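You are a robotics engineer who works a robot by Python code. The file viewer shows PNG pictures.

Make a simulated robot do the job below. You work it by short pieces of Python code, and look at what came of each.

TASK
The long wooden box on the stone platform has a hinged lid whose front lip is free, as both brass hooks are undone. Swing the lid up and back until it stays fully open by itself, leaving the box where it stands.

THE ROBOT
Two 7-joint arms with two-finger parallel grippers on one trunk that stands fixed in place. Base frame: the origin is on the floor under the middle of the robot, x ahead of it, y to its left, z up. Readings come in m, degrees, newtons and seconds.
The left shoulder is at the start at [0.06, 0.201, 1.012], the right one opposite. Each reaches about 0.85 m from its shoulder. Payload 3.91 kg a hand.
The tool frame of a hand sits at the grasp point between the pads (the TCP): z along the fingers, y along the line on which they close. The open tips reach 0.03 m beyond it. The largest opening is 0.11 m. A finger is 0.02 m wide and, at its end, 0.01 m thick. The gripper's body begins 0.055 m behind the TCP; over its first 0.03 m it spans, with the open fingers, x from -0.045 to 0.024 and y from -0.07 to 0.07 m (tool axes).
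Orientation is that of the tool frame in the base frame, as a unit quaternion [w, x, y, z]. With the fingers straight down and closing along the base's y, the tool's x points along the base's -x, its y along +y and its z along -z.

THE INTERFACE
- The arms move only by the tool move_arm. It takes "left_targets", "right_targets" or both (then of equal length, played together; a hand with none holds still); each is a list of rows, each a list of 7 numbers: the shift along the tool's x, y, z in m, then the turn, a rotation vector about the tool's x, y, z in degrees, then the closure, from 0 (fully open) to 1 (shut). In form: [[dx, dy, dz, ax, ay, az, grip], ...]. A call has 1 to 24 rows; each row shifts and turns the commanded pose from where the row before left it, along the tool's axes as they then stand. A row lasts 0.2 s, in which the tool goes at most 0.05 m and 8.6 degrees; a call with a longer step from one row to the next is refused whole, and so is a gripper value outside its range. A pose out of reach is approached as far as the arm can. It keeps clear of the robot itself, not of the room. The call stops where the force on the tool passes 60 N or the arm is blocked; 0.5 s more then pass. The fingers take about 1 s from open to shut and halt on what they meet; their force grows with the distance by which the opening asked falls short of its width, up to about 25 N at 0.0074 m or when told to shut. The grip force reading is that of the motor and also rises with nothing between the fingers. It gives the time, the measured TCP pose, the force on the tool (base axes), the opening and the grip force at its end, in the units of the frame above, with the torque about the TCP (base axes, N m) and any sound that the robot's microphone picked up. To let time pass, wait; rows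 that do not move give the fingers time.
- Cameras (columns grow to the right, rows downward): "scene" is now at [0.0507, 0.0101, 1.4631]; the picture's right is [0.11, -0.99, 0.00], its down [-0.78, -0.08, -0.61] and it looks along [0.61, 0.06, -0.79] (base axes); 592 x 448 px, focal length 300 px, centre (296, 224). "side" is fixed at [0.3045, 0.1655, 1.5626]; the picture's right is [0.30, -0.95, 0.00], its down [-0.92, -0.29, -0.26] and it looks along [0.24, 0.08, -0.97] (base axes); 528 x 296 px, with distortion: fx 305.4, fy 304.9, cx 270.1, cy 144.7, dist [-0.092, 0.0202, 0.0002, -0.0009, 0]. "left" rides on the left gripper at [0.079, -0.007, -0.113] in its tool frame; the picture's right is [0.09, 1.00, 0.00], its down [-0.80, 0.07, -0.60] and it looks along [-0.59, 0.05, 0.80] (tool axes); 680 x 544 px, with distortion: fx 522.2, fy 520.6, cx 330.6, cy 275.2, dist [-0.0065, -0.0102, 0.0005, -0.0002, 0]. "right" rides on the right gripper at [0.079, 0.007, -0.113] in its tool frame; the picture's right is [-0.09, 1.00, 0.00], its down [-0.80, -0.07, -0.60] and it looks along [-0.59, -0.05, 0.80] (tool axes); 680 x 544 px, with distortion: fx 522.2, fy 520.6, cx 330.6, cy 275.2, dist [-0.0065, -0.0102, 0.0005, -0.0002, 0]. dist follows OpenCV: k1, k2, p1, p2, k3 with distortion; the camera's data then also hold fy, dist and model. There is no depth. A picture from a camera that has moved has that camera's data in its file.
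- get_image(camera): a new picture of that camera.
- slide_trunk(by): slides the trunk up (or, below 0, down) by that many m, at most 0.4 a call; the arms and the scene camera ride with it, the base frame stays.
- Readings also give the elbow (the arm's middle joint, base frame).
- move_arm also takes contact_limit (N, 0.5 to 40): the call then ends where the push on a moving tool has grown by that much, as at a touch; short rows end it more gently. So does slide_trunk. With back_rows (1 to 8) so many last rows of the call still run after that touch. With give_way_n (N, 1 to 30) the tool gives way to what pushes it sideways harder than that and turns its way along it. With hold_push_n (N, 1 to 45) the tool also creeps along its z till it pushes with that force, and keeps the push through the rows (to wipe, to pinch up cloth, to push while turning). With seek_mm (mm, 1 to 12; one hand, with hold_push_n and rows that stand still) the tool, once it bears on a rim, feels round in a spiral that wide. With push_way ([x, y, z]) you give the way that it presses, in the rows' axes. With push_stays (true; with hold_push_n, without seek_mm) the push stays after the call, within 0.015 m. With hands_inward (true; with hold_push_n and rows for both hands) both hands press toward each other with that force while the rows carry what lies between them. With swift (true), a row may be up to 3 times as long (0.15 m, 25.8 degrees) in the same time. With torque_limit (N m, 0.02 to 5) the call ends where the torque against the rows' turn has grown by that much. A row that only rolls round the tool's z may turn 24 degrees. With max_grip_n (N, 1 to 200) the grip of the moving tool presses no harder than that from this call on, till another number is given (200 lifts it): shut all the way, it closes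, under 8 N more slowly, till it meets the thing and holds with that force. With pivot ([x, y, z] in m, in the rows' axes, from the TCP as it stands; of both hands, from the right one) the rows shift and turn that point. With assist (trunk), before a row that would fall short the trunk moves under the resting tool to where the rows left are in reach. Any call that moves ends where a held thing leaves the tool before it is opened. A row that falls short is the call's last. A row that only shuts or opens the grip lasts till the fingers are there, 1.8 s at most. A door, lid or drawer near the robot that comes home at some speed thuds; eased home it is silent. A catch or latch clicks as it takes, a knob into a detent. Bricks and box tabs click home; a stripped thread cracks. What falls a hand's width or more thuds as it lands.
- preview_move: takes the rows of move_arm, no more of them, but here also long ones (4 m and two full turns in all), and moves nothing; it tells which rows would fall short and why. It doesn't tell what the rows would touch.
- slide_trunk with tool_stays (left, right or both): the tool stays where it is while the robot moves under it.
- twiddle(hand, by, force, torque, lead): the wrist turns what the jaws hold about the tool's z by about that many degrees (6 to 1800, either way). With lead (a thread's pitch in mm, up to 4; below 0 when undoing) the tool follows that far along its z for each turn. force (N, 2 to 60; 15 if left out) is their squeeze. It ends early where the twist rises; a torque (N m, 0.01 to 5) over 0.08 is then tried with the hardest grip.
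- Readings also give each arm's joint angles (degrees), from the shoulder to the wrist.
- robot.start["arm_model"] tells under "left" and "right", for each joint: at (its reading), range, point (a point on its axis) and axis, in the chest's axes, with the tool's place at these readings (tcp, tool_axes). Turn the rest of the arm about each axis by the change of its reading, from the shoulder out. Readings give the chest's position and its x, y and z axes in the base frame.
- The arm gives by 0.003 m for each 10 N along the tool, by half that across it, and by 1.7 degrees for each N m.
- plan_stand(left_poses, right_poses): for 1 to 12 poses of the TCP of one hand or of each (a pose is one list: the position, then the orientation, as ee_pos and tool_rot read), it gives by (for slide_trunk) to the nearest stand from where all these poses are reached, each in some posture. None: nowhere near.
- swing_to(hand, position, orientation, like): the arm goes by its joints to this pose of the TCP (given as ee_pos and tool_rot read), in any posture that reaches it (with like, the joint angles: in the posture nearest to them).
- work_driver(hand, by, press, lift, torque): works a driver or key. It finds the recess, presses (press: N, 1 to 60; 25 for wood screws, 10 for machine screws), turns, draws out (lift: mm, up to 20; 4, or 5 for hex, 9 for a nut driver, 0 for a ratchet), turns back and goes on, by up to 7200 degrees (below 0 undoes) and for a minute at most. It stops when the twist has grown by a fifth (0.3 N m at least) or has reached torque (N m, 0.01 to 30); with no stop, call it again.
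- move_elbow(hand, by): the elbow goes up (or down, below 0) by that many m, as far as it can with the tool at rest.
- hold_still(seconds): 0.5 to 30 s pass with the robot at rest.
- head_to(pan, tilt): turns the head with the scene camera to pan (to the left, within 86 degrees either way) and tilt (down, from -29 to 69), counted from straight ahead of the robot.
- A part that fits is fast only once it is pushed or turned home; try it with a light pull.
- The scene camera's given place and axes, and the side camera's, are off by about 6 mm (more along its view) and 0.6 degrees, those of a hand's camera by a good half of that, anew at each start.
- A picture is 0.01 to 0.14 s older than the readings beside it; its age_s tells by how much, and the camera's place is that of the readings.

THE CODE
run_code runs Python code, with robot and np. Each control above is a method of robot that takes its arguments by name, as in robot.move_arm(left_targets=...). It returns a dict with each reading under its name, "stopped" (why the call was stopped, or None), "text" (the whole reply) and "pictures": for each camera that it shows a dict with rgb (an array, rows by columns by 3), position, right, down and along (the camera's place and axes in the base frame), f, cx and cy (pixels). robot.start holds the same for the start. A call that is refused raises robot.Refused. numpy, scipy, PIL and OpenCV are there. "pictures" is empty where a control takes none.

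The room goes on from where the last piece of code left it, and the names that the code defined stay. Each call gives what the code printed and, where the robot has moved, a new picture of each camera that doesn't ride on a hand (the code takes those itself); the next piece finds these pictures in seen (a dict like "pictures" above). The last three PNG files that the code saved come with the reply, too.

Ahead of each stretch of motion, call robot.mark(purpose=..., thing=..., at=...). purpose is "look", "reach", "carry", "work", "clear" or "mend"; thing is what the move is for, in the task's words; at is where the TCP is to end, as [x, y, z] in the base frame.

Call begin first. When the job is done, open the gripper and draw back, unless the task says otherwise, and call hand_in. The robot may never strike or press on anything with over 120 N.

Request:
begin()

```text
The code runs in /workdir/runs/start0.
time: 0.0
left_ee_pos: [0.3615, 0.475, 0.9799]
left_tool_rot: [-0.001, -0.001, 1.0, -0.001]
left_wrist_force: [0.1, 0.7, -0.7]
left_moment: [0.01, 0.01, -0.03]
left_finger_gap: 0.11
left_finger_force: 0.1
left_joint angles: [33.2, 9.6, -0.1, 94.4, -18.3, 65.8, -27.2]
left_elbow: [0.107, 0.3433, 1.3156]
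right_ee_pos: [0.4449, 0.0035, 0.8932]
right_tool_rot: [-0.001, -0.001, 1.0, 0.0]
right_wrist_force: [0.2, -0.6, 0.2]
right_moment: [0.03, -0.01, 0.01]
right_finger_gap: 0.1099
right_finger_force: 0.2
right_joint angles: [-41.8, 45.1, -17.1, 94.1, -7.0, 52.0, 33.3]
right_elbow: [0.2405, -0.1345, 1.2896]
trunk travel left (down, up): [-0.456, 0.134]
chest position: [0.0011, 0.0013, 1.0113]
chest axes: [[1.0, 0.0004, -0.0016], [-0.0004, 1.0, -0.0012], [0.0016, 0.0012, 1.0]]
head pan, tilt: [6.0, 52.0]
at 0 s; pictures: scene, side
```

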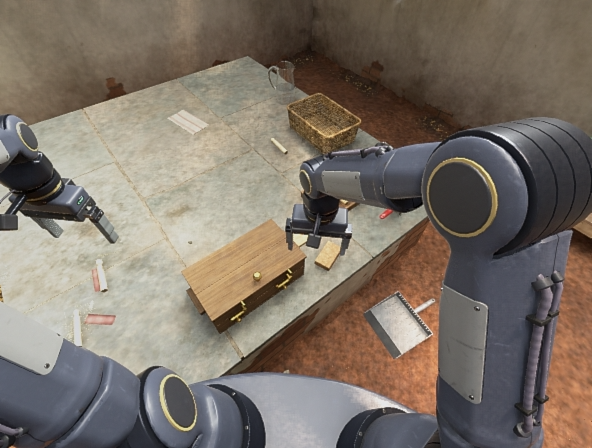

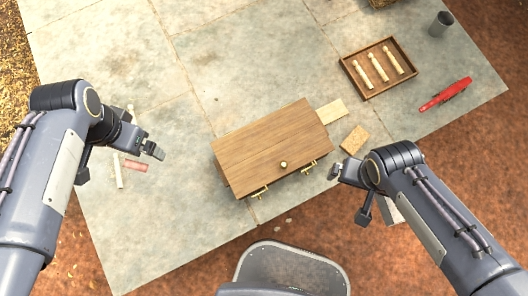

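```python
from PIL import Image
import cv2
print(robot.start.keys())
P=robot.start['pictures']
for k,v in P.items():
    print(k,{a:b for a,b in v.items() if a!='rgb'})
def crop(pic,box,s,name):
    im=Image.fromarray(np.asarray(pic['rgb']).astype(np.uint8)).crop(box)
    im=im.resize((im.width*s,im.height*s),Image.BICUBIC); im.save(name)
crop(P['scene'],(170,200,330,350),6,'a.png')
crop(P['side'],(195,85,355,215),6,'b.png')
print(robot.start['arm_model'])
```

```text
dict_keys(['stopped', 'text', 'time', 'left_ee_pos', 'left_tool_rot', 'left_wrist_force', 'left_moment', 'left_finger_gap', 'left_finger_force', 'left_joint angles', 'left_elbow', 'right_ee_pos', 'right_tool_rot', 'right_wrist_force', 'right_moment', 'right_finger_gap', 'right_finger_force', 'right_joint angles', 'right_elbow', 'trunk travel left (down, up)', 'chest position', 'chest axes', 'head pan, tilt', 'pictures', 'arm_model'])
scene {'position': array([0.0507, 0.0101, 1.4631]), 'right': array([ 0.1057, -0.9944,  0.001 ]), 'down': array([-0.7845, -0.084 , -0.6144]), 'along': array([ 0.611 ,  0.0642, -0.789 ]), 'f': 299.7, 'cx': 296.0, 'cy': 224.0, 'age_s': 0.074}
right {'position': array([0.3673, 0.0089, 1.0047]), 'right': array([0.087 , 0.9962, 0.0017]), 'down': array([ 0.8021, -0.0711,  0.5929]), 'along': array([ 0.5908, -0.0503, -0.8053]), 'f': 522.2, 'cx': 330.6, 'cy': 275.2, 'fy': 520.6, 'dist': array([-0.0065, -0.0102,  0.0005, -0.0002,  0.    ]), 'model': 'radial', 'age_s': 0.07}
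left {'position': array([0.2844, 0.4711, 1.0939]), 'right': array([-9.050e-02,  9.959e-01, -7.000e-04]), 'down': array([0.801 , 0.0732, 0.5942]), 'along': array([ 0.5918,  0.0532, -0.8044]), 'f': 522.2, 'cx': 330.6, 'cy': 275.2, 'fy': 520.6, 'dist': array([-0.0065, -0.0102,  0.0005, -0.0002,  0.    ]), 'model': 'radial', 'age_s': 0.099}
side {'position': array([0.3045, 0.1655, 1.5626]), 'right': array([ 0.2989, -0.9543,  0.    ]), 'down': array([-0.9226, -0.289 , -0.2554]), 'along': array([ 0.2438,  0.0763, -0.9668]), 'f': 305.4, 'cx': 270.1, 'cy': 144.7, 'fy': 304.9, 'dist': array([-0.092 ,  0.0202,  0.0002, -0.0009,  0.    ]), 'model': 'radial', 'age_s': 0.078}
{'left': {'at': [33.19, 9.64, -0.06, 94.36, -18.3, 65.79, -27.17], 'range': [[-129.0, 129.0], [-84.0, 118.0], [-147.0, 147.0], [2.0, 152.0], [-164.0, 164.0], [-115.0, 115.0], [-172.0, 172.0]], 'point': [[0.0586, 0.1452, -0.1507], [0.0584, 0.2002, 0.0006], [0.0724, 0.2431, 0.0914], [0.1052, 0.3432, 0.3032], [0.1863, 0.3849, 0.2625], [0.3586, 0.4734, 0.176], [0.3588, 0.4735, 0.106]], 'axis': [[-0.0015, 0.3418, 0.9398], [-0.5469, 0.7865, -0.2869], [-0.1387, -0.4231, -0.8954], [-0.5478, 0.786, -0.2866], [-0.8121, -0.4173, 0.4078], [-0.457, 0.8895, 0.0002], [-0.0022, -0.0013, 1.0]], 'slides': [False, False, False, False, False, False, False], 'tcp': [0.3591, 0.4737, -0.029], 'tool_axes': [[-1.0, -0.0004, -0.0022], [-0.0004, 1.0, 0.0013], [0.0022, 0.0013, -1.0]]}, 'right': {'at': [-41.85, 45.11, -17.08, 94.12, -7.0, 52.03, 33.33], 'range': [[-129.0, 129.0], [-84.0, 118.0], [-147.0, 147.0], [2.0, 152.0], [-164.0, 164.0], [-115.0, 115.0], [-172.0, 172.0]], 'point': [[0.0586, -0.1472, -0.151], [0.0584, -0.2026, 0.0001], [0.1117, -0.1822, 0.0839], [0.2363, -0.1347, 0.2793], [0.3021, -0.0913, 0.2181], [0.4421, 0.0009, 0.088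], [0.4423, 0.001, 0.018]], 'axis': [[0.0015, 0.344, -0.939], [-0.6676, 0.6995, 0.2552], [0.5264, 0.201, 0.8262], [-0.4834, 0.8701, 0.0963], [0.6598, 0.4345, -0.6131], [-0.5499, 0.8352, 0.0], [0.0023, 0.0016, -1.0]], 'slides': [False, False, False, False, False, False, False], 'tcp': [0.4426, 0.0012, -0.117], 'tool_axes': [[-1.0, -0.0005, -0.0023], [-0.0005, 1.0, 0.0016], [0.0023, 0.0016, -1.0]]}}
at 0 s; pictures: a.png, b.png
```

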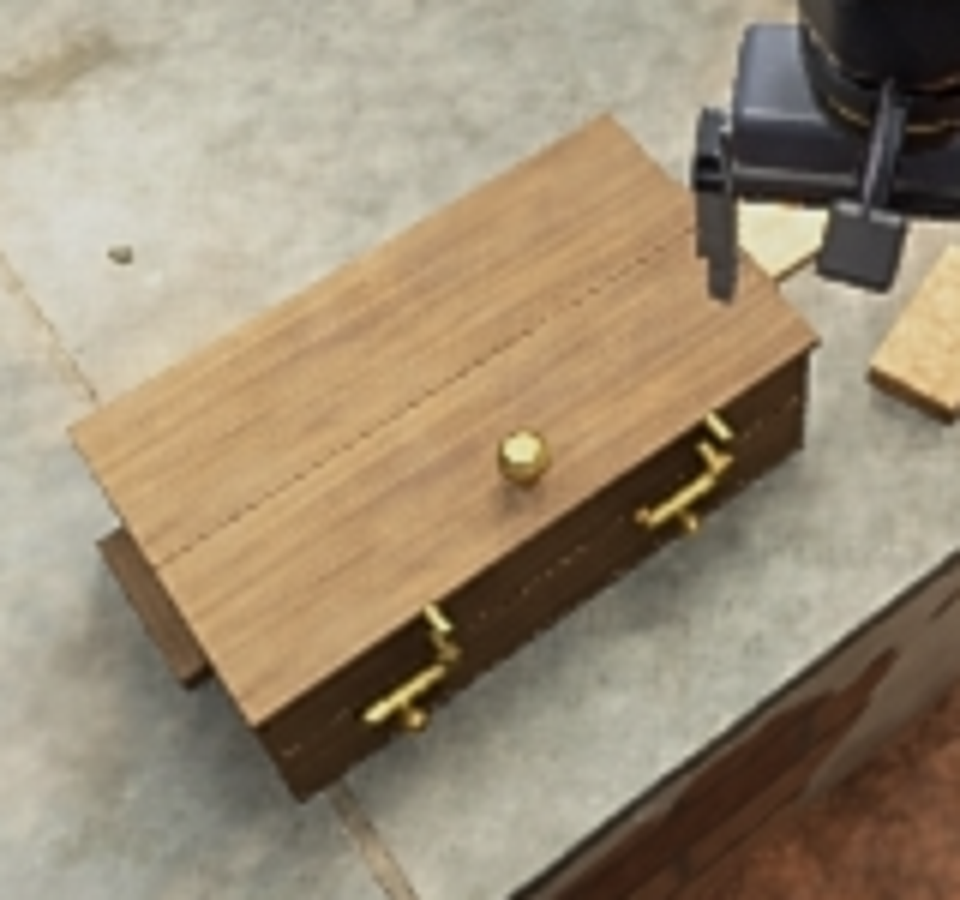

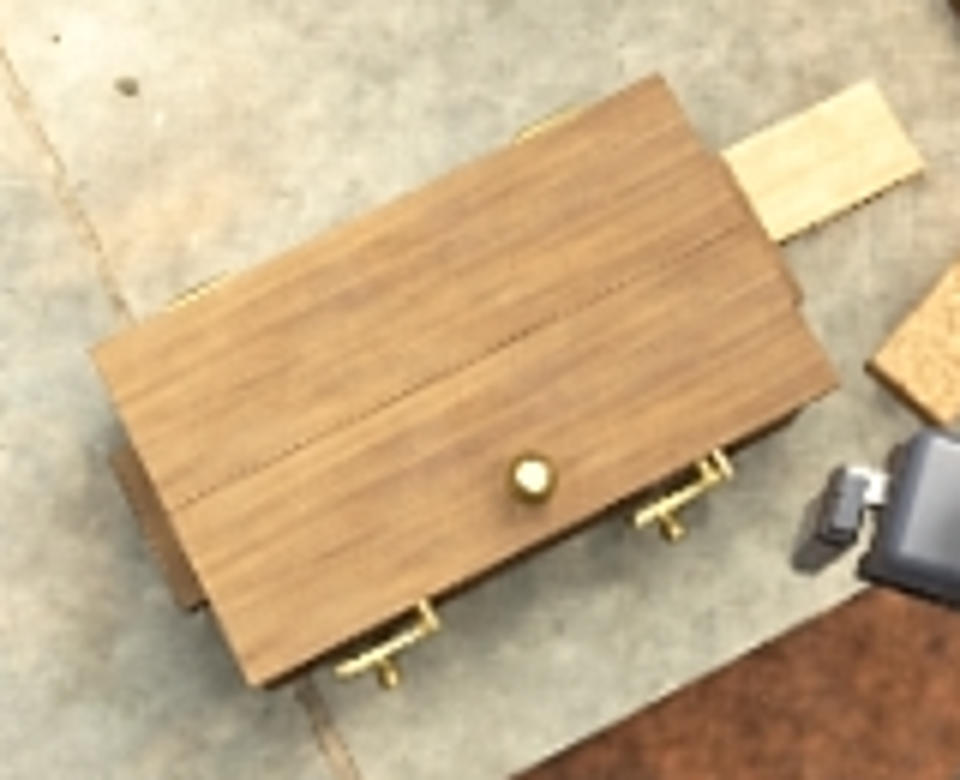

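```python
def K_of(p):
    return np.array([[p['f'],0,p['cx']],[0,p.get('fy',p['f']),p['cy']],[0,0,1.]]), np.asarray(p.get('dist',np.zeros(5)),float)
def ray(p,uv):
    K,d=K_of(p)
    n=cv2.undistortPoints(np.array([[uv]],float),K,d)[0,0]
    v=n[0]*np.array(p['right'])+n[1]*np.array(p['down'])+np.array(p['along'])
    return np.array(p['position']),v/np.linalg.norm(v)
def proj(p,X):
    K,d=K_of(p)
    R=np.array([p['right'],p['down'],p['along']])
    c=(np.atleast_2d(X)-p['position'])@R.T
    return cv2.projectPoints(c,np.zeros(3),np.zeros(3),K,d)[0].reshape(-1,2)
def tri(obs):
    A=np.zeros((3,3));b=np.zeros(3);rs=[]
    for p,uv in obs:
        o,v=ray(p,uv);M=np.eye(3)-np.outer(v,v);A+=M;b+=M@o;rs.append((o,M))
    X=np.linalg.solve(A,b)
    return X,[round(float(np.linalg.norm(M@(X-o))),4) for o,M in rs]
def onz(p,uv,z):
    o,v=ray(p,uv);return o+v*(z-o[2])/v[2]
sc=lambda x,y:(170+x/6-.5,200+y/6-.5)
sd=lambda x,y:(195+x/6-.5,85+y/6-.5)
np.set_printoptions(precision=4,suppress=True)
pts={'BL':((68,432),(88,351)),'BR':((607,114),(657,71)),'FR':((820,342),(840,383)),'FL':((255,724),(252,686)),'knob':((524,456),(532,478)),'stone':((120,255),(127,87)),'hk1':((415,718),(388,678)),'hk2':((688,523),(673,532)),'cork':((870,370),(868,365))}
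for k,(a,b) in pts.items():
    print(k,*tri([(P['scene'],sc(*a)),(P['side'],sd(*b))]))
Image.fromarray(P['right']['rgb']).save('r.png');Image.fromarray(P['left']['rgb']).save('l.png')
```

```text
BL [0.4966 0.441  0.578 ] [0.0015, 0.0015]
BR [0.7598 0.1825 0.5683] [0.0001, 0.0001]
FR [0.6106 0.0322 0.5589] [0.0006, 0.0006]
FL [0.349  0.294  0.5727] [0.0015, 0.0015]
knob [0.4978 0.1829 0.599 ] [0.0009, 0.0009]
stone [0.6998 0.5168 0.4454] [0.0017, 0.0017]
hk1 [0.3795 0.2285 0.5169] [0.0007, 0.0007]
hk2 [0.5079 0.0976 0.517 ] [0.0012, 0.0012]
cork [0.663  0.0017 0.4443] [0.0006, 0.0006]
at 0 s; pictures: r.png, l.png
```

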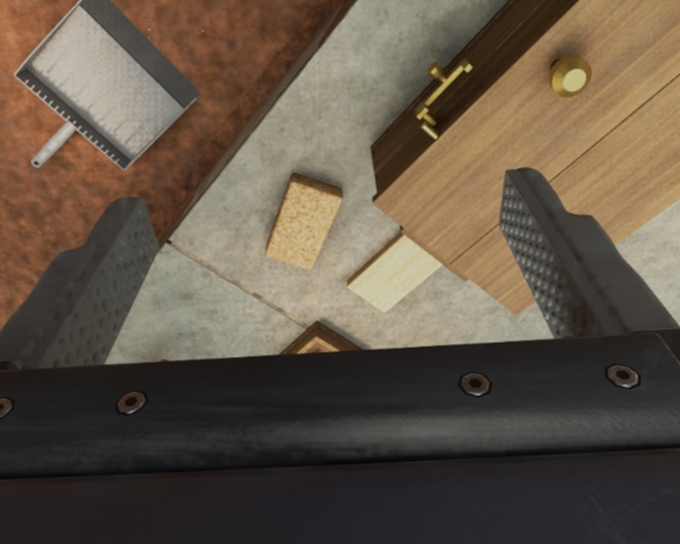

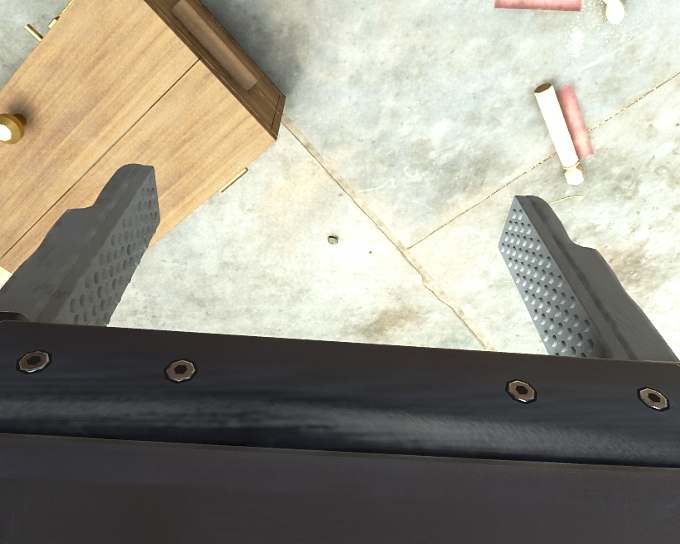

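```python
crop(P['right'],(360,0,620,220),4,'a.png')
crop(P['left'],(0,0,300,220),4,'b.png')
crop(P['right'],(340,180,560,340),5,'c.png')
```

```text
at 0 s; pictures: a.png, b.png, c.png
```

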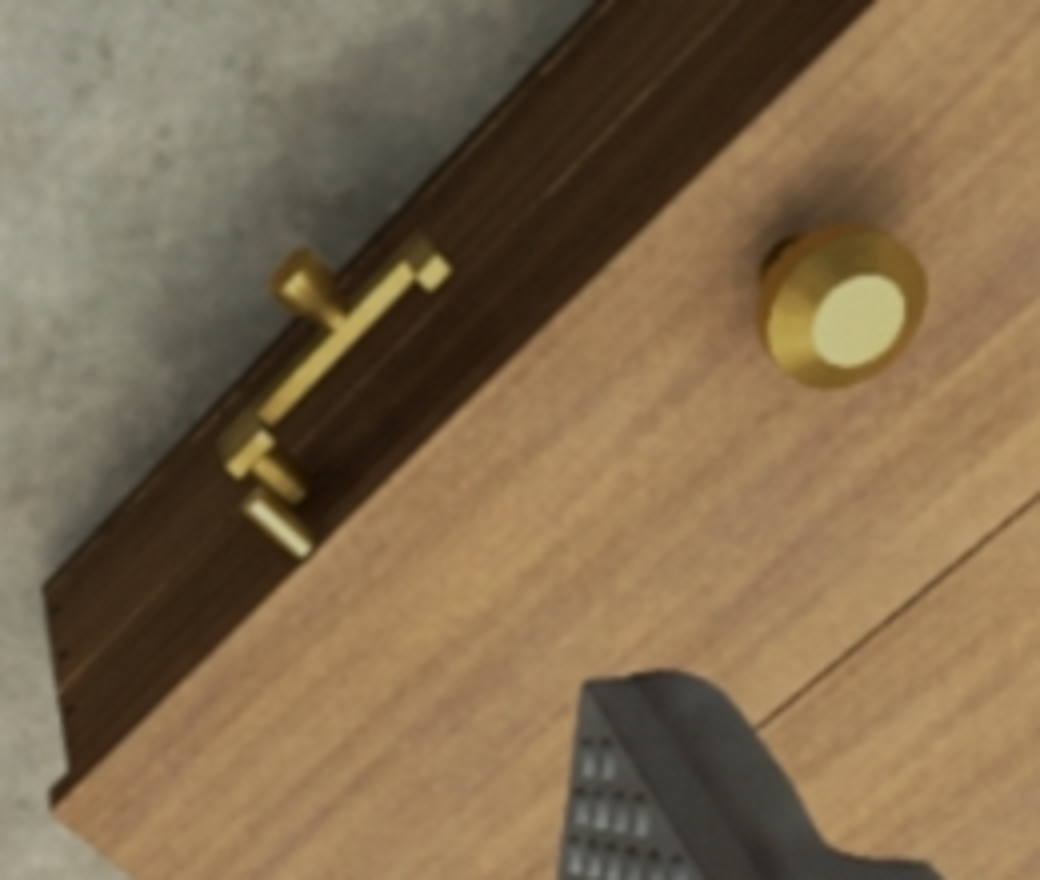

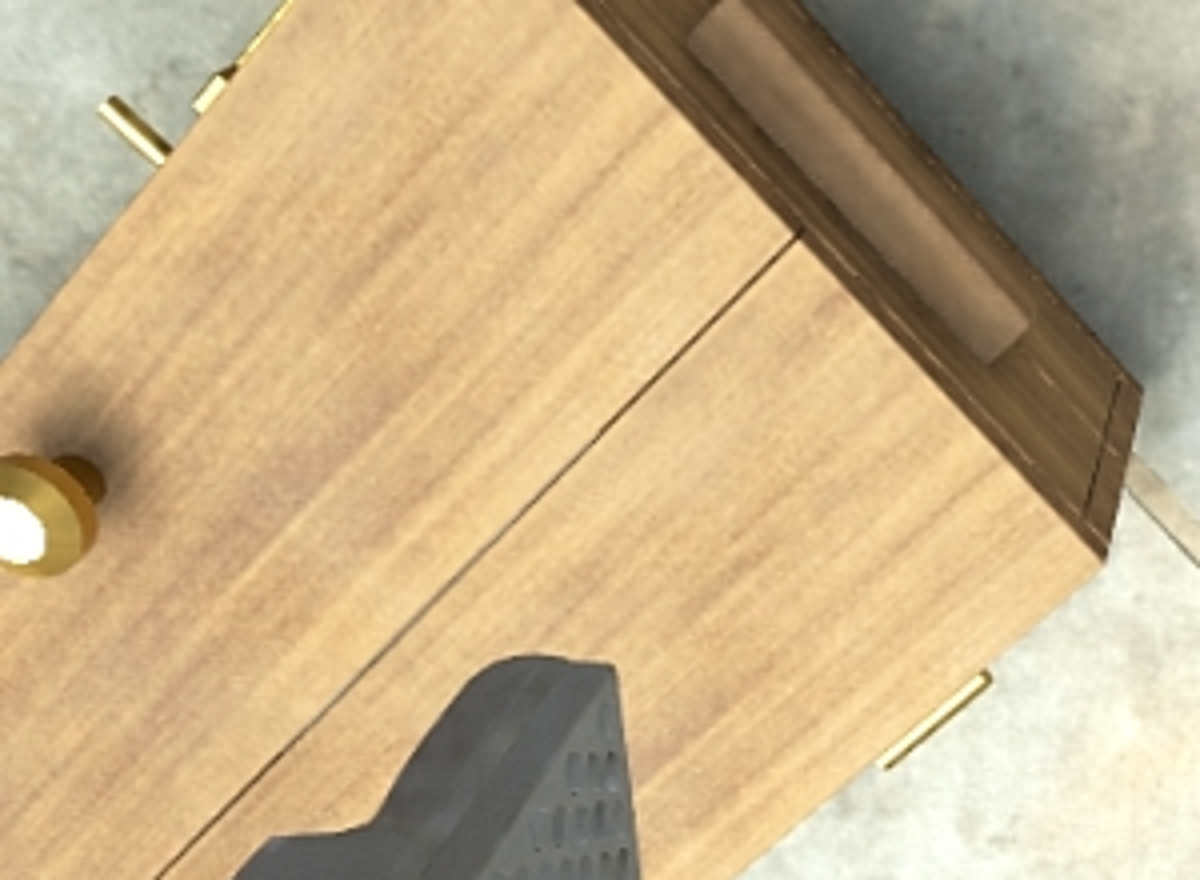

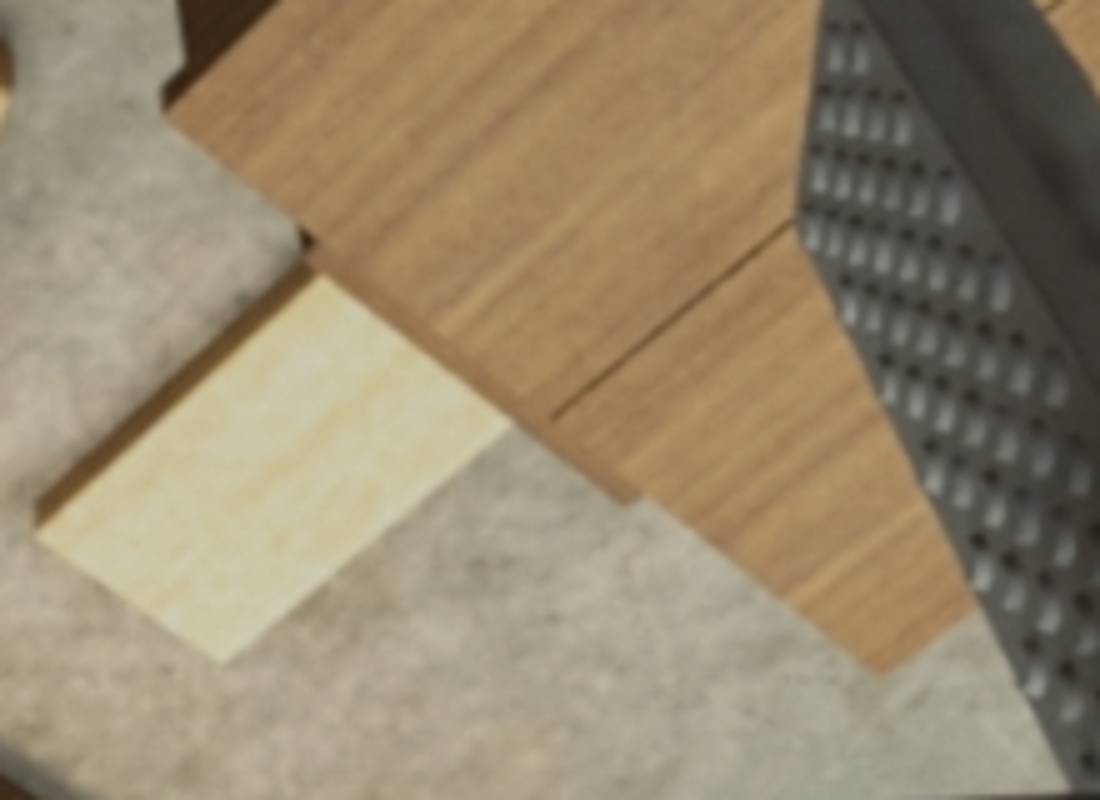

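```python
from scipy.optimize import least_squares
from scipy.spatial.transform import Rotation as Rot
ra=lambda x,y:(360+x/4-.5,y/4-.5)
rc=lambda x,y:(340+x/5-.5,180+y/5-.5)
lb=lambda x,y:(x/4-.5,y/4-.5)
obs={
'BL':{'scene':sc(68,432),'side':sd(88,351),'left':lb(1105,563)},
'BR':{'scene':sc(607,114),'side':sd(657,71),'right':rc(882,678)},
'FR':{'scene':sc(820,342),'side':sd(840,383),'right':rc(163,116)},
'FL':{'scene':sc(255,724),'side':sd(252,686)},
'seamL':{'scene':sc(156,568),'side':sd(170,513),'left':lb(803,231)},
'seamR':{'side':sd(748,224),'right':rc(552,419)},
'knobtop':{'scene':sc(523,450),'side':sd(533,476),'right':ra(859,321),'left':lb(14,529)},
'stone':{'scene':sc(120,255),'side':sd(127,87),'left':(333,239.5)},
'hk2':{'scene':sc(690,526),'side':sd(674,535),'right':ra(290,272)},
'pin2':{'scene':sc(729,438),'right':ra(250,503)},
'pin1':{'scene':sc(446,630),'left':lb(106,104)},
'hingeLa':{'side':sd(170,305),'left':lb(988,676)},
'hingeLb':{'side':sd(228,277),'left':lb(884,765)},
'plank1':{'side':sd(925,168),'right':rc(36,537)},
'plank2':{'side':sd(873,79),'right':rc(222,664)},
'botFR':{'scene':sc(803,447),'right':ra(44,590)},
}
names=list(obs)
cams=['scene','side','left','right']
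def adj(p,d):
    q=dict(p);R=Rot.from_rotvec(d[3:]).as_matrix()
    q['position']=p['position']+d[:3]
    for k in('right','down','along'):q[k]=R@p[k]
    return q
X0=np.array([tri([(P[c],uv) for c,uv in obs[n].items()])[0] for n in names])
for n,x in zip(names,X0):print(n,x,tri([(P[c],uv) for c,uv in obs[n].items()])[1])
def res(x):
    D=x[:24].reshape(4,6);X=dict(zip(names,x[24:].reshape(-1,3)));r=[]
    Q={c:adj(P[c],d) for c,d in zip(cams,D)}
    for c,d in zip(cams,D):
        s=1 if c in('scene','side') else .55
        r+=list(d[:3]/(.005*s))+list(d[3:]/(np.radians(.45)*s))
    for n in names:
        for c,uv in obs[n].items(): r+=list((proj(Q[c],X[n])[0]-uv)/.6)
    zs=np.array([X[k][2] for k in('BL','BR','FR','FL','seamL','seamR')]);r+=list((zs-zs.mean())/.0005)
    r+=list((X['BL']-X['BR']-X['FL']+X['FR'])/.0005)
    r.append((X['BL']-X['BR'])@(X['BL']-X['FL'])/.0001)
    return np.array(r)
s=least_squares(res,np.r_[np.zeros(24),X0.ravel()])
print(s.cost);D=s.x[:24].reshape(4,6);print(D[:,:3],np.degrees(D[:,3:]))
X=dict(zip(names,s.x[24:].reshape(-1,3)))
Q={c:adj(P[c],d) for c,d in zip(cams,D)}
for n in names:print(n,X[n])
u=X['BR']-X['BL'];u[2]=0;L=np.linalg.norm(u);u/=L
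b=np.cross([0,0,1],u);print(L,u,b)
O=(X['BL']+X['BR'])/2
for n in names:print(n,np.array([u,b,[0,0,1]])@(X[n]-O))
```

```text
BL [0.4921 0.4357 0.59  ] [0.0023, 0.0029, 0.0018]
BR [0.7617 0.1823 0.5657] [0.0006, 0.0008, 0.0012]
FR [0.6124 0.0308 0.5557] [0.0019, 0.0006, 0.0024]
FL [0.349  0.294  0.5727] [0.0015, 0.0015]
seamL [0.42   0.3633 0.5878] [0.0022, 0.0036, 0.0022]
seamR [0.6863 0.106  0.563 ] [0.0008, 0.0008]
knobtop [0.4938 0.1797 0.6155] [0.0025, 0.003, 0.0031, 0.0023]
stone [0.6954 0.5131 0.4514] [0.002, 0.003, 0.0033]
hk2 [0.5077 0.0947 0.5075] [0.004, 0.0012, 0.0049]
pin2 [0.5375 0.0762 0.5642] [0.0021, 0.0021]
pin1 [0.4031 0.2074 0.5857] [0.0012, 0.0012]
hingeLa [0.5346 0.4039 0.5752] [0.0028, 0.0028]
hingeLb [0.5583 0.3766 0.5844] [0.002, 0.002]
plank1 [ 0.8115 -0.0053  0.4284] [0.0014, 0.0014]
plank2 [0.8622 0.0442 0.4295] [0.0004, 0.0004]
botFR [0.608  0.0375 0.433 ] [0.0025, 0.0025]
6.305108554026099
[[ 0.0011 -0.0004 -0.0005]
 [-0.0004 -0.003   0.0019]
 [-0.001  -0.0002  0.    ]
 [ 0.0008  0.0012 -0.0004]] [[-0.3993 -0.0203  0.2435]
 [-0.123   0.2502  0.0068]
 [ 0.0178  0.0298 -0.1232]
 [ 0.0027 -0.0457 -0.0337]]
BL [0.4929 0.4332 0.5825]
BR [0.748  0.1758 0.5825]
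FR [0.5994 0.0285 0.5824]
FL [0.3443 0.286  0.5825]
seamL [0.4182 0.3606 0.5824]
seamR [0.6739 0.1024 0.5825]
knobtop [0.4926 0.1774 0.6165]
stone [0.6949 0.5107 0.4453]
hk2 [0.5011 0.0897 0.5232]
pin2 [0.5313 0.073  0.5801]
pin1 [0.404  0.2035 0.5797]
hingeLa [0.5329 0.4014 0.5704]
hingeLb [0.5571 0.3742 0.5802]
plank1 [ 0.794  -0.0048  0.4536]
plank2 [0.8446 0.0433 0.4518]
botFR [0.6042 0.0356 0.4434]
0.3624870920879751 [ 0.704  -0.7102  0.    ] [ 0.7102  0.704  -0.    ]
BL [-0.1812 -0.      0.    ]
BR [ 0.1812 -0.     -0.    ]
FR [ 0.1812 -0.2092 -0.0001]
FL [-0.1813 -0.2092 -0.0001]
seamL [-0.1822 -0.1042 -0.0001]
seamR [ 0.1812 -0.1044 -0.0001]
knobtop [ 0.0003 -0.1803  0.034 ]
stone [-0.094   0.198  -0.1372]
hk2 [ 0.0685 -0.236  -0.0593]
pin2 [ 0.1017 -0.2263 -0.0024]
pin1 [-0.0806 -0.2249 -0.0028]
hingeLa [-0.1305  0.006  -0.0121]
hingeLb [-0.0941  0.004  -0.0023]
plank1 [ 0.3419 -0.0945 -0.1289]
plank2 [ 0.3433 -0.0246 -0.1307]
botFR [ 0.1796 -0.2008 -0.1391]
at 0 s; pictures: none, as the robot has not moved
```

```python
Z=np.array([0,0,1.])
B=np.array([u,b,Z])
def onplane(p,uv,n,pt):
    o,v=ray(p,uv);return o+v*((pt-o)@n)/(v@n)
for nm,uv in dict(top=ra(52,812),lidbot=ra(50,790),wall=ra(68,772),wall2=ra(57,690),wallbot=ra(44,590)).items():
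    print(nm,B@(onplane(Q['right'],uv,u,X['FR'])-O), B@(onplane(Q['right'],uv,b,X['FR'])-O))
for nm,uv in dict(top=lb(1105,563),bright=lb(1025,460),bright2=lb(848,268),bot=lb(1143,388)).items():
    print(nm,B@(onplane(Q['left'],uv,u,X['BL'])-O))
def q2R(q):return Rot.from_quat([q[1],q[2],q[3],q[0]]).as_matrix()
def R2q(R):
    q=Rot.from_matrix(R).as_quat();return [q[3],q[0],q[1],q[2]]
S=robot.start
Rl=q2R(S['left_tool_rot']);pl=np.array(S['left_ee_pos'])
for uv in [(516,196),(499,246),(549,353),(597,357)]:
    print('pad',Rl.T@(onplane(P['left'],uv,Rl[:,1],pl+Rl[:,1]*.055)-pl))
H=O+b*.004-Z*.011
def lidpose(p0,R0,th):
    Rr=Rot.from_rotvec(-u*np.radians(th)).as_matrix()
    return H+Rr@(p0-H),Rr@R0
def pose(p,R):return [float(a) for a in list(p)+R2q(R)]
# knob
kn=X['knobtop']-Z*.01
for psi,phi in[(0,15),(30,15),(45,15)]:
    ps,ph=np.radians([psi,phi]);z=np.cos(ph)*(np.sin(ps)*u+np.cos(ps)*b)-np.sin(ph)*Z
    y=np.cross(Z,z);y/=np.linalg.norm(y);R0=np.c_[np.cross(y,z),y,z]
    print('knob',psi,phi,[(m,robot.plan_stand(left_poses=[pose(*lidpose(kn,R0,t)) for t in(0,45,m)])['text']) for m in (90,105)])
for psi in(0,45,70,90):
  for sg in(1,-1):
    ps=np.radians(psi);z=np.sin(ps)*u+np.cos(ps)*b;y=sg*Z;R0=np.c_[np.cross(y,z),y,z]
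    p0=X['FL']-Z*.006+u*.01
    print('lip',psi,sg,robot.plan_stand(left_poses=[pose(*lidpose(p0,R0,t)) for t in(0,30,60,90,105,120)])['text'])
```

```text
top [ 0.1812 -0.2088 -0.001 ] [ 0.1808 -0.2092  0.0002]
lidbot [ 0.1812 -0.2084 -0.0121] [ 0.1805 -0.2092 -0.01  ]
wall [ 0.1812 -0.2008 -0.0305] [ 0.1744 -0.2092 -0.01  ]
wall2 [ 0.1812 -0.2001 -0.0773] [ 0.1738 -0.2092 -0.0527]
wallbot [ 0.1812 -0.1988 -0.1451] [ 0.1728 -0.2092 -0.1135]
top [-0.1812 -0.0003  0.0007]
bright [-0.1812 -0.0308 -0.0085]
bright2 [-0.1812 -0.0913 -0.0094]
bot [-0.1812 -0.0006 -0.14  ]
pad [0.012  0.055  0.0189]
pad [-0.0053  0.055   0.019 ]
pad [-0.0055  0.055  -0.0264]
pad [ 0.0081  0.055  -0.0411]
knob 0 15 [(90, 'by: None'), (105, 'by: None')]
knob 30 15 [(90, 'by: 0.0'), (105, 'by: None')]
knob 45 15 [(90, 'by: -0.1'), (105, 'by: None')]
lip 0 1 by: None
lip 0 -1 by: None
lip 45 1 by: None
lip 45 -1 by: None
lip 70 1 by: None
lip 70 -1 by: None
lip 90 1 by: -0.2
lip 90 -1 by: -0.2
at 0 s; pictures: scene, side
```

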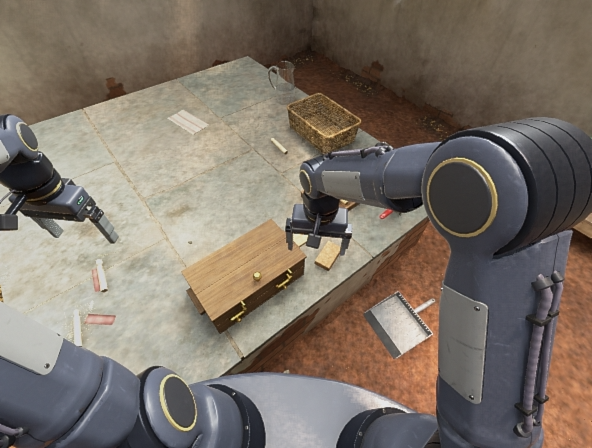

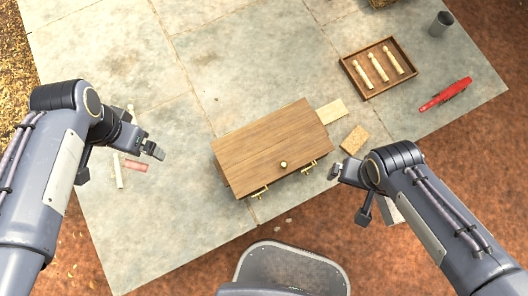

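```python
AM=S['arm_model']['left'];q0=np.array(AM['at']);rng=np.array(AM['range'])
PT=np.array(AM['point']);AX=np.array(AM['axis']);AX/=np.linalg.norm(AX,axis=1)[:,None]
C0=np.array(S['chest position'])
def rod(a,t):
    K=np.array([[0,-a[2],a[1]],[a[2],0,-a[0]],[-a[1],a[0],0]]);return np.eye(3)+np.sin(t)*K+(1-np.cos(t))*K@K
def fk(q,dz=0):
    R=np.eye(3);t=np.zeros(3);pts=[]
    for i in range(7):
        pts.append(R@PT[i]+t)
        Ri=rod(AX[i],np.radians(q[i]-q0[i]));t=t+R@(PT[i]-Ri@PT[i]);R=R@Ri
    c=C0+[0,0,dz]
    return R@np.array(AM['tcp'])+t+c,R@np.array(AM['tool_axes']).T,np.array(pts)+c
def ik(p,R,qi,dz=0,w=1e-4):
    def f(q):
        a,Rr,_=fk(q,dz);return np.r_[(a-p)*3,Rot.from_matrix(Rr@R.T).as_rotvec(),w*(q-qi)]
    s=least_squares(f,np.clip(qi,rng[:,0]+1,rng[:,1]-1),bounds=(rng[:,0],rng[:,1]))
    return s.x,np.linalg.norm(s.fun[:6])
from scipy.spatial.transform import Slerp
def interp(pa,Ra,pb,Rb,s):
    return pa+(pb-pa)*s, Ra@Rot.from_rotvec(Rot.from_matrix(Ra.T@Rb).as_rotvec()*s).as_matrix()
np.set_printoptions(precision=3,suppress=True,linewidth=150)
for dz in(-.1,-.2,-.3):
  for sg in(-1,1):
    z=u;y=sg*Z;R0=np.c_[np.cross(y,z),y,z];p0=X['FL']-Z*.006+u*.005
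    print('dz',dz,'sg',sg,'turn',np.degrees(Rot.from_matrix(Rl.T@R0).magnitude()))
    q=q0.copy()
    for s_ in np.linspace(0,1,9)[1:]:
        q,e=ik(*interp(pl,Rl,p0-u*.08,R0,s_),q,dz*s_)
    print(' pre',q.round(),round(e,3),fk(q,dz)[2][[3,5]].ravel())
    for t in range(0,131,10):
        q,e=ik(*lidpose(p0,R0,t),q,dz)
        if t%30==0:print('  ',t,q.round(),round(e,3),fk(q,dz)[2][[3,5]].ravel())
for nm,uv in dict(peg1=(119,188),peg1b=(116,153),pink=(148,168),peg2=(130,106),corner=(112,295),edge=(258,226),edgeL=(75,190)).items():print(nm,onz(Q['side'],uv,.445))
```

```text
dz -0.1 sg -1 turn 98.23170397992742
 pre [ 87.  76.  12.  93.  47.  74. -88.] 0.0 [0.079 0.537 0.876 0.147 0.485 0.577]
   0 [ 81.  80.  17.  97.  54.  64. -91.] 0.0 [0.112 0.531 0.856 0.203 0.428 0.577]
   30 [ 76.  61.  17. 109.  62.  67. -57.] 0.0 [0.129 0.527 0.969 0.226 0.45  0.682]
   60 [ 69.  49.  17. 103.  66.  73. -11.] 0.0 [0.148 0.501 1.04  0.282 0.506 0.759]
   90 [62. 52. 14. 80. 66. 79. 37.] 0.0 [0.185 0.493 1.028 0.358 0.582 0.785]
   120 [55. 70. 10. 41. 66. 87. 86.] 0.0 [0.24  0.487 0.93  0.434 0.656 0.754]
dz -0.1 sg 1 turn 148.9600590050681
 pre [ 128.  118.   85.  106.  -55.   67. -172.] 0.27 [-0.124  0.368  0.682  0.166  0.481  0.662]
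   0 [ 121.  118.   77.  110.  -59.   51. -172.] 0.234 [-0.093  0.388  0.675  0.217  0.42   0.653]
   30 [ 117.  112.   81.  109.  -41.   51. -154.] 0.0 [-0.085  0.42   0.698  0.225  0.45   0.682]
   60 [ 105.   96.   88.  103.  -25.   47. -122.] 0.0 [-0.029  0.494  0.768  0.282  0.506  0.759]
   90 [ 91.  86.  87.  80. -11.  56. -97.] 0.0 [0.053 0.526 0.817 0.358 0.582 0.785]
   120 [ 71.  86.  81.  41.  -5.  75. -73.] 0.0 [0.167 0.509 0.823 0.434 0.656 0.754]
dz -0.2 sg -1 turn 98.23170397992742
 pre [ 82.  58.   7. 109.  54.  78. -90.] 0.0 [0.099 0.53  0.882 0.147 0.485 0.577]
   0 [ 75.  62.  13. 114.  64.  68. -94.] 0.0 [0.135 0.527 0.864 0.203 0.428 0.577]
   30 [ 71.  41.  14. 120.  69.  73. -52.] 0.0 [0.133 0.486 0.978 0.226 0.45  0.682]
   60 [ 65.  32.  14. 108.  71.  78.  -2.] 0.0 [0.134 0.451 1.028 0.282 0.506 0.759]
   90 [59. 38. 12. 84. 70. 81. 46.] 0.0 [0.168 0.46  1.    0.358 0.582 0.785]
   120 [53. 57.  8. 49. 69. 87. 90.] 0.0 [0.228 0.478 0.907 0.434 0.656 0.754]
dz -0.2 sg 1 turn 148.9600590050681
 pre [ 129.  118.   92.  111.  -49.   70. -172.] 0.092 [-0.128  0.365  0.583  0.158  0.489  0.605]
   0 [ 123.  118.   83.  116.  -54.   54. -172.] 0.063 [-0.101  0.383  0.577  0.207  0.427  0.597]
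   30 [ 116.  103.   91.  120.  -39.   45. -139.] 0.0 [-0.084  0.455  0.639  0.225  0.45   0.682]
   60 [ 105.   86.   97.  108.  -21.   44. -110.] 0.0 [-0.027  0.515  0.721  0.282  0.506  0.759]
   90 [ 92.  77.  94.  84.  -9.  54. -87.] 0.0 [0.05  0.537 0.771 0.358 0.582 0.785]
   120 [ 74.  77.  85.  49.  -4.  70. -64.] 0.0 [0.151 0.525 0.774 0.434 0.656 0.754]
dz -0.3 sg -1 turn 98.23170397992742
 pre [ 75.  39.   1. 120.  59.  86. -86.] 0.0 [0.115 0.485 0.887 0.147 0.485 0.577]
   0 [ 67.  42.   6. 125.  71.  76. -90.] 0.0 [0.149 0.481 0.879 0.203 0.428 0.577]
   30 [ 62.  21.   7. 125.  73.  81. -40.] 0.0 [0.116 0.41  0.972 0.226 0.45  0.682]
   60 [ 58.  16.   9. 109.  75.  83.  12.] 0.0 [0.109 0.387 0.99  0.282 0.506 0.759]
   90 [53. 27.  7. 83. 73. 84. 57.] 0.0 [0.151 0.42  0.953 0.358 0.582 0.785]
   120 [50. 47.  5. 50. 72. 88. 99.] 0.0 [0.219 0.458 0.863 0.434 0.656 0.754]
dz -0.3 sg 1 turn 148.9600590050681
 pre [ -52.  -84.  -88.  124.  -22.   49. -172.] 0.196 [-0.149  0.461  0.655  0.162  0.479  0.641]
   0 [ -63.  -84.  -95.  129.  -26.   31. -172.] 0.15 [-0.092  0.496  0.642  0.211  0.42   0.627]
   30 [ -65.  -75.  -87.  125.   -2.   34. -154.] 0.0 [-0.081  0.509  0.695  0.225  0.45   0.682]
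   60 [ -72.  -59.  -84.  109.   15.   43. -126.] 0.0 [-0.029  0.52   0.78   0.282  0.506  0.759]
   90 [-89. -53. -97.  83.  22.  56. -96.] 0.0 [0.053 0.524 0.813 0.358 0.582 0.785]
   120 [-109.  -60. -113.   50.   21.   71.  -65.] 0.0 [0.154 0.519 0.778 0.434 0.656 0.754]
peg1 [0.253 0.736 0.445]
peg1b [0.373 0.803 0.445]
pink [0.357 0.66  0.445]
peg2 [0.566 0.83  0.445]
corner [-0.102  0.612  0.445]
edge [0.282 0.2   0.445]
edgeL [0.192 0.899 0.445]
at 0 s; pictures: none, as the robot has not moved
```

```python
RG=np.c_[-b,-Z,u]
def rows_from(p,R,poses,grips):
    rows=[]
    for (pn,Rn),g in zip(poses,grips):
        rows.append([float(a) for a in np.r_[R.T@(pn-p),np.degrees(Rot.from_matrix(R.T@Rn).as_rotvec()),g]]);p,R=pn,Rn
    return rows
p0=X['FL']-Z*.006+u*.005
pre=p0-u*.08
poses=[interp(pl,Rl,pre,RG,s_) for s_ in(.25,.5,.75,1)]+[lidpose(p0,RG,t) for t in range(0,131,10)]
r=robot.preview_move(left_targets=rows_from(pl,Rl,poses,[.6]*24));print(r['text'])
for m in(100,110,120):
    print(m,robot.plan_stand(left_poses=[pose(pre,RG)]+[pose(*lidpose(p0,RG,t)) for t in(0,30,60,90,m)])['text'])
for t in(0,30,60,90,110,120,130):print(t,robot.plan_stand(left_poses=[pose(*lidpose(p0,RG,t))])['text'])
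```

```text
left hand would fall short: row 18 (row 18: joint 4 at its end (1 is at the shoulder); short by 0.028 m and 7.0 degrees; the last pose is in reach with the trunk moved by -0.1 m; with assist the robot looks for a place from which the rows are in reach)
100 by: -0.2
110 by: -0.2
120 by: -0.2
0 by: 0.0
30 by: 0.0
60 by: 0.0
90 by: -0.1
110 by: -0.2
120 by: -0.2
130 by: None
at 0 s; pictures: scene, side
```

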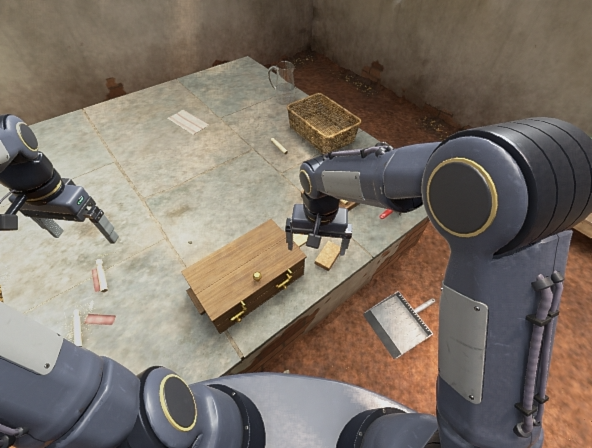

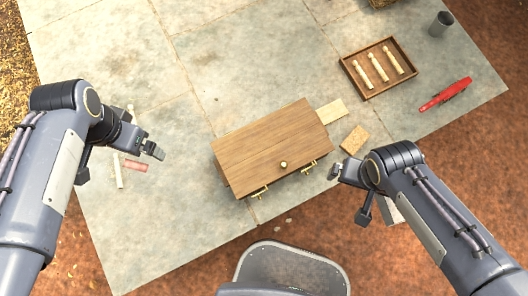

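```python
robot.mark(purpose="reach",thing="front lip of the box's lid",at=[float(a) for a in p0])
r=robot.slide_trunk(by=-0.15);print(r['text'])
P1={c:robot.get_image(camera=c)['pictures'][c] for c in('left','right')}
Image.fromarray(P1['right']['rgb']).save('r.png');Image.fromarray(P1['left']['rgb']).save('l.png')
pl1=np.array(r['left_ee_pos']);Rl1=q2R(r['left_tool_rot'])
N=16
ss=np.linspace(0,1,N+1)[1:];ss=0.5*ss+0.5*(3*ss**2-2*ss**3)
poses=[interp(pl1,Rl1,pre,RG,s_) for s_ in ss]
rows=rows_from(pl1,Rl1,poses,.62*ss)
print(np.linalg.norm(np.array(rows)[:,:3],axis=1).max(),np.linalg.norm(np.array(rows)[:,3:6],axis=1).max())
print(robot.preview_move(left_targets=rows)['text'])
```

```text
time: 2.4
left_ee_pos: [0.3624, 0.4757, 0.8325]
left_tool_rot: [-0.001, -0.001, 1.0, -0.001]
left_wrist_force: [0.7, -0.5, -0.4]
left_moment: [0.0, 0.02, -0.04]
left_finger_gap: 0.11
left_finger_force: 0.2
left_joint angles: [33.0, 9.7, -0.2, 94.2, -18.2, 66.0, -27.2]
left_elbow: [0.1085, 0.3474, 1.1636]
right_ee_pos: [0.4467, 0.004, 0.7436]
right_tool_rot: [0.0, -0.001, 1.0, -0.001]
right_wrist_force: [-0.4, -0.3, -0.8]
right_moment: [0.0, 0.02, 0.03]
right_finger_gap: 0.1099
right_finger_force: 0.1
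right_joint angles: [-41.8, 45.1, -17.0, 93.9, -7.1, 52.2, 33.3]
right_elbow: [0.2403, -0.1285, 1.1394]
trunk travel left (down, up): [-0.306, 0.284]
chest position: [0.0008, 0.0002, 0.8627]
chest axes: [[1.0, 0.0, -0.0016], [0.0, 1.0, -0.0012], [0.0016, 0.0012, 1.0]]
head pan, tilt: [6.0, 52.0]
0.023259931212356734 7.6503695238273695
every row is in reach
at 2 s; pictures: scene, side, r.png, l.png
```

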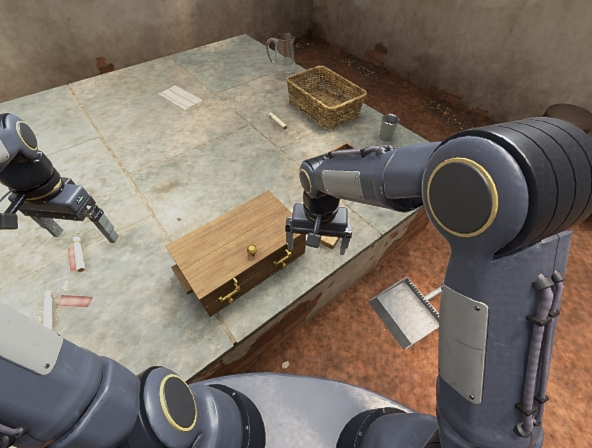

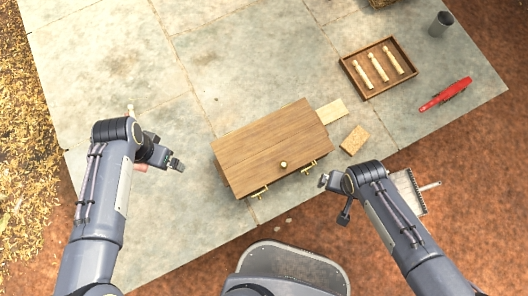

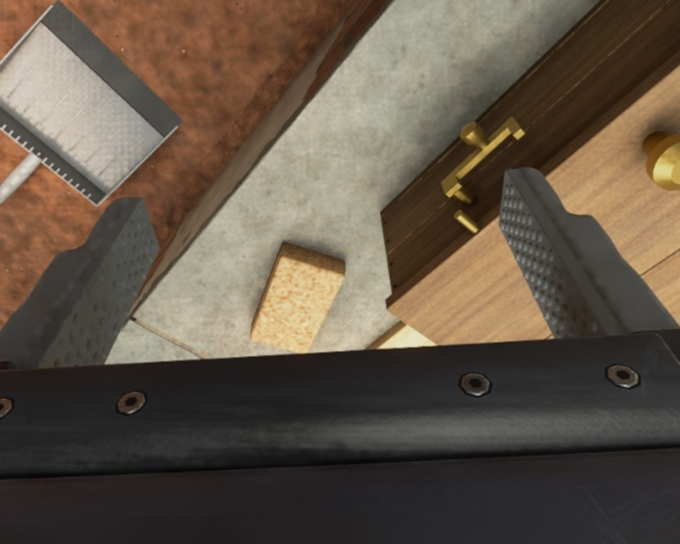

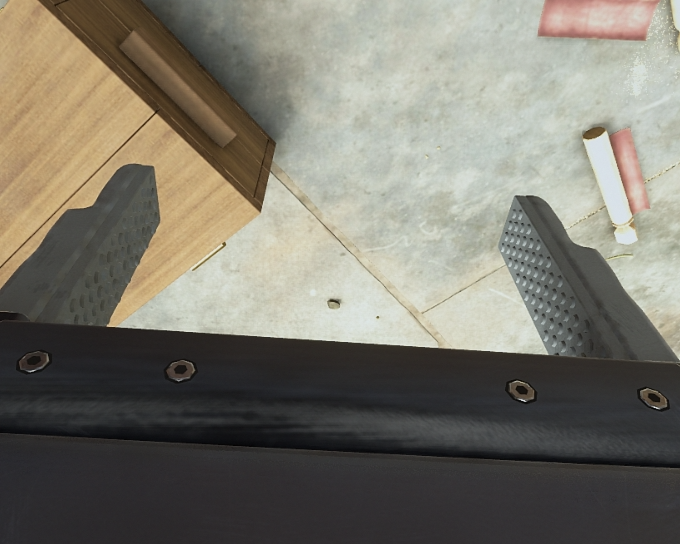

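```python
print(proj(adj(P1['left'],D[2]),np.array([X['BL'],X['seamL'],X['stone']])),proj(adj(P1['right'],D[3]),np.array([X['FR'],X['botFR'],X['pin2']])))
pre=p0-u*.075-b*.003
poses=[interp(pl1,Rl1,pre,RG,s_) for s_ in ss]
rows=rows_from(pl1,Rl1,poses,.62*ss)
robot.mark(purpose="reach",thing="front lip of the box's lid",at=[float(a) for a in p0])
r=robot.move_arm(left_targets=rows);print(r['text'])
P2=robot.get_image(camera='left')['pictures']['left'];r2=r
crop(P2,(0,0,680,400),2,'a.png')
print(pre,np.degrees(Rot.from_matrix(q2R(r['left_tool_rot']).T@RG).as_rotvec()))
```

```text
[[264.282 213.09 ]
 [162.188 112.987]
 [336.326 304.69 ]] [[386.037 305.85 ]
 [380.771 210.68 ]
 [456.523 212.263]]
time: 7.0
left_ee_pos: [0.2918, 0.3342, 0.5745]
left_tool_rot: [-0.271, 0.268, -0.653, 0.655]
left_wrist_force: [0.8, 0.0, 0.4]
left_moment: [-0.02, 0.01, 0.0]
left_finger_gap: 0.0409
left_finger_force: 0.0
left_joint angles: [82.8, 67.4, 7.9, 102.4, 52.9, 76.2, -91.6]
left_elbow: [0.1013, 0.5386, 0.8789]
right_ee_pos: [0.4454, 0.003, 0.7427]
right_tool_rot: [-0.001, -0.001, 1.0, -0.001]
right_wrist_force: [0.5, 0.1, 0.1]
right_moment: [0.01, -0.02, -0.01]
right_finger_gap: 0.1099
right_finger_force: 0.2
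right_joint angles: [-41.7, 45.2, -17.0, 93.9, -7.1, 52.2, 33.3]
right_elbow: [0.2378, -0.132, 1.1407]
left joints allow a turn about the tool's z of: [150.0, -270.0]
trunk travel left (down, up): [-0.306, 0.284]
chest position: [0.0005, 0.0005, 0.8626]
chest axes: [[1.0, 0.0, -0.0013], [0.0, 1.0, -0.0015], [0.0013, 0.0015, 1.0]]
head pan, tilt: [6.0, 52.0]
[0.293 0.334 0.576] [-0.242  0.045 -0.163]
at 7 s; pictures: scene, side, a.png
```

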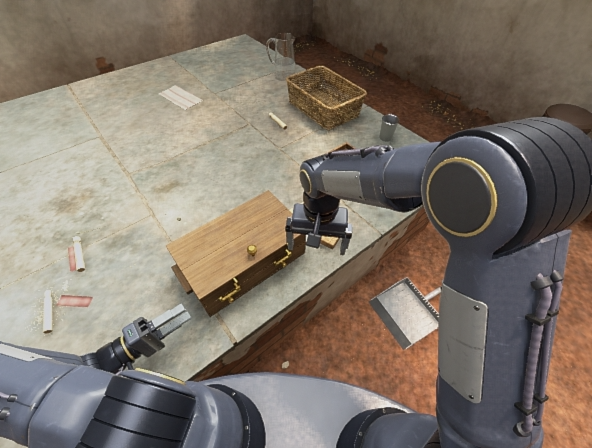

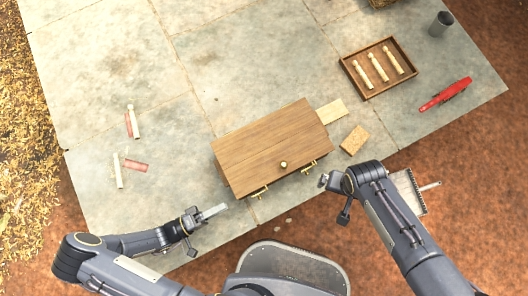

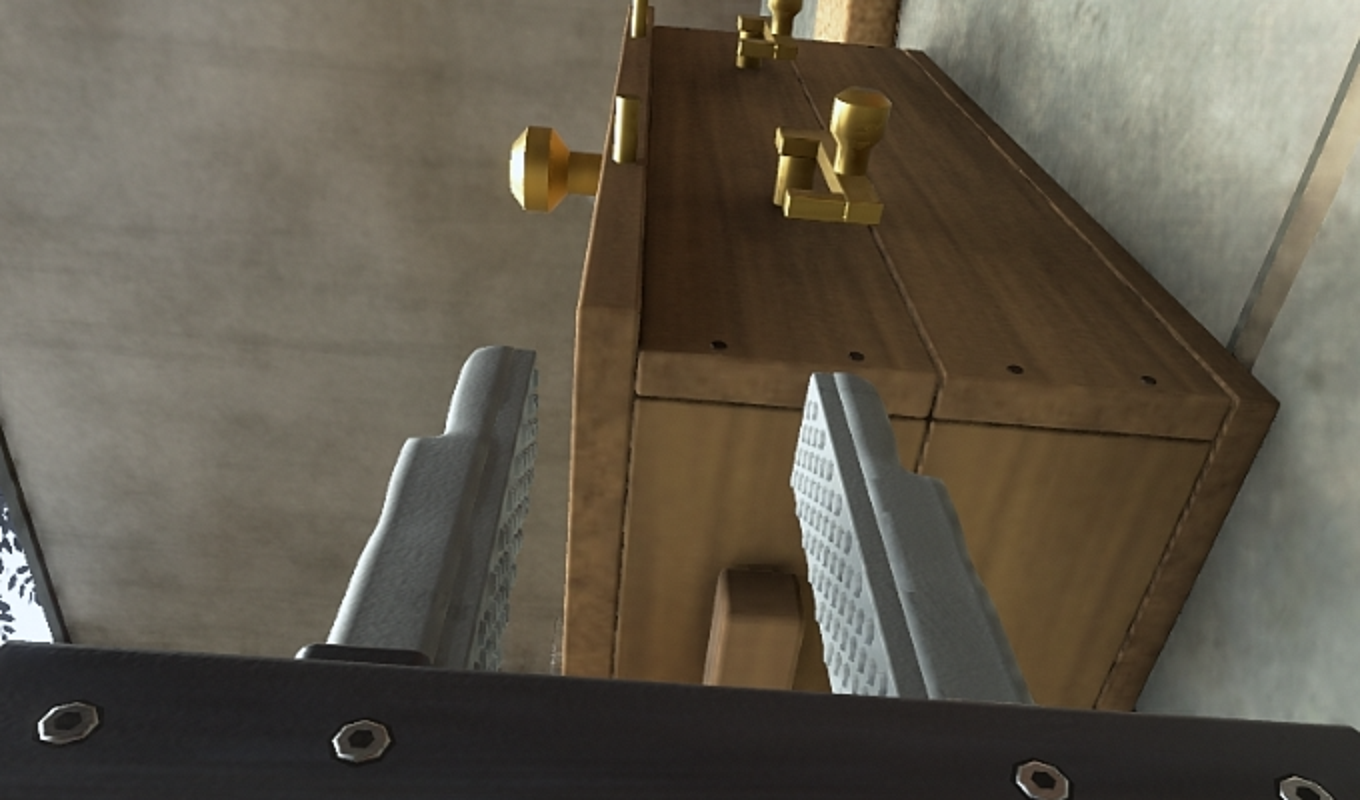

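```python
crop(P2,(230,120,450,280),5,'a.png')
crop(P1['left'],(140,90,360,320),4,'b.png')
crop(P1['right'],(360,180,520,330),6,'c.png')
seen2=dict(seen)
```

```text
at 7 s; pictures: a.png, b.png, c.png
```

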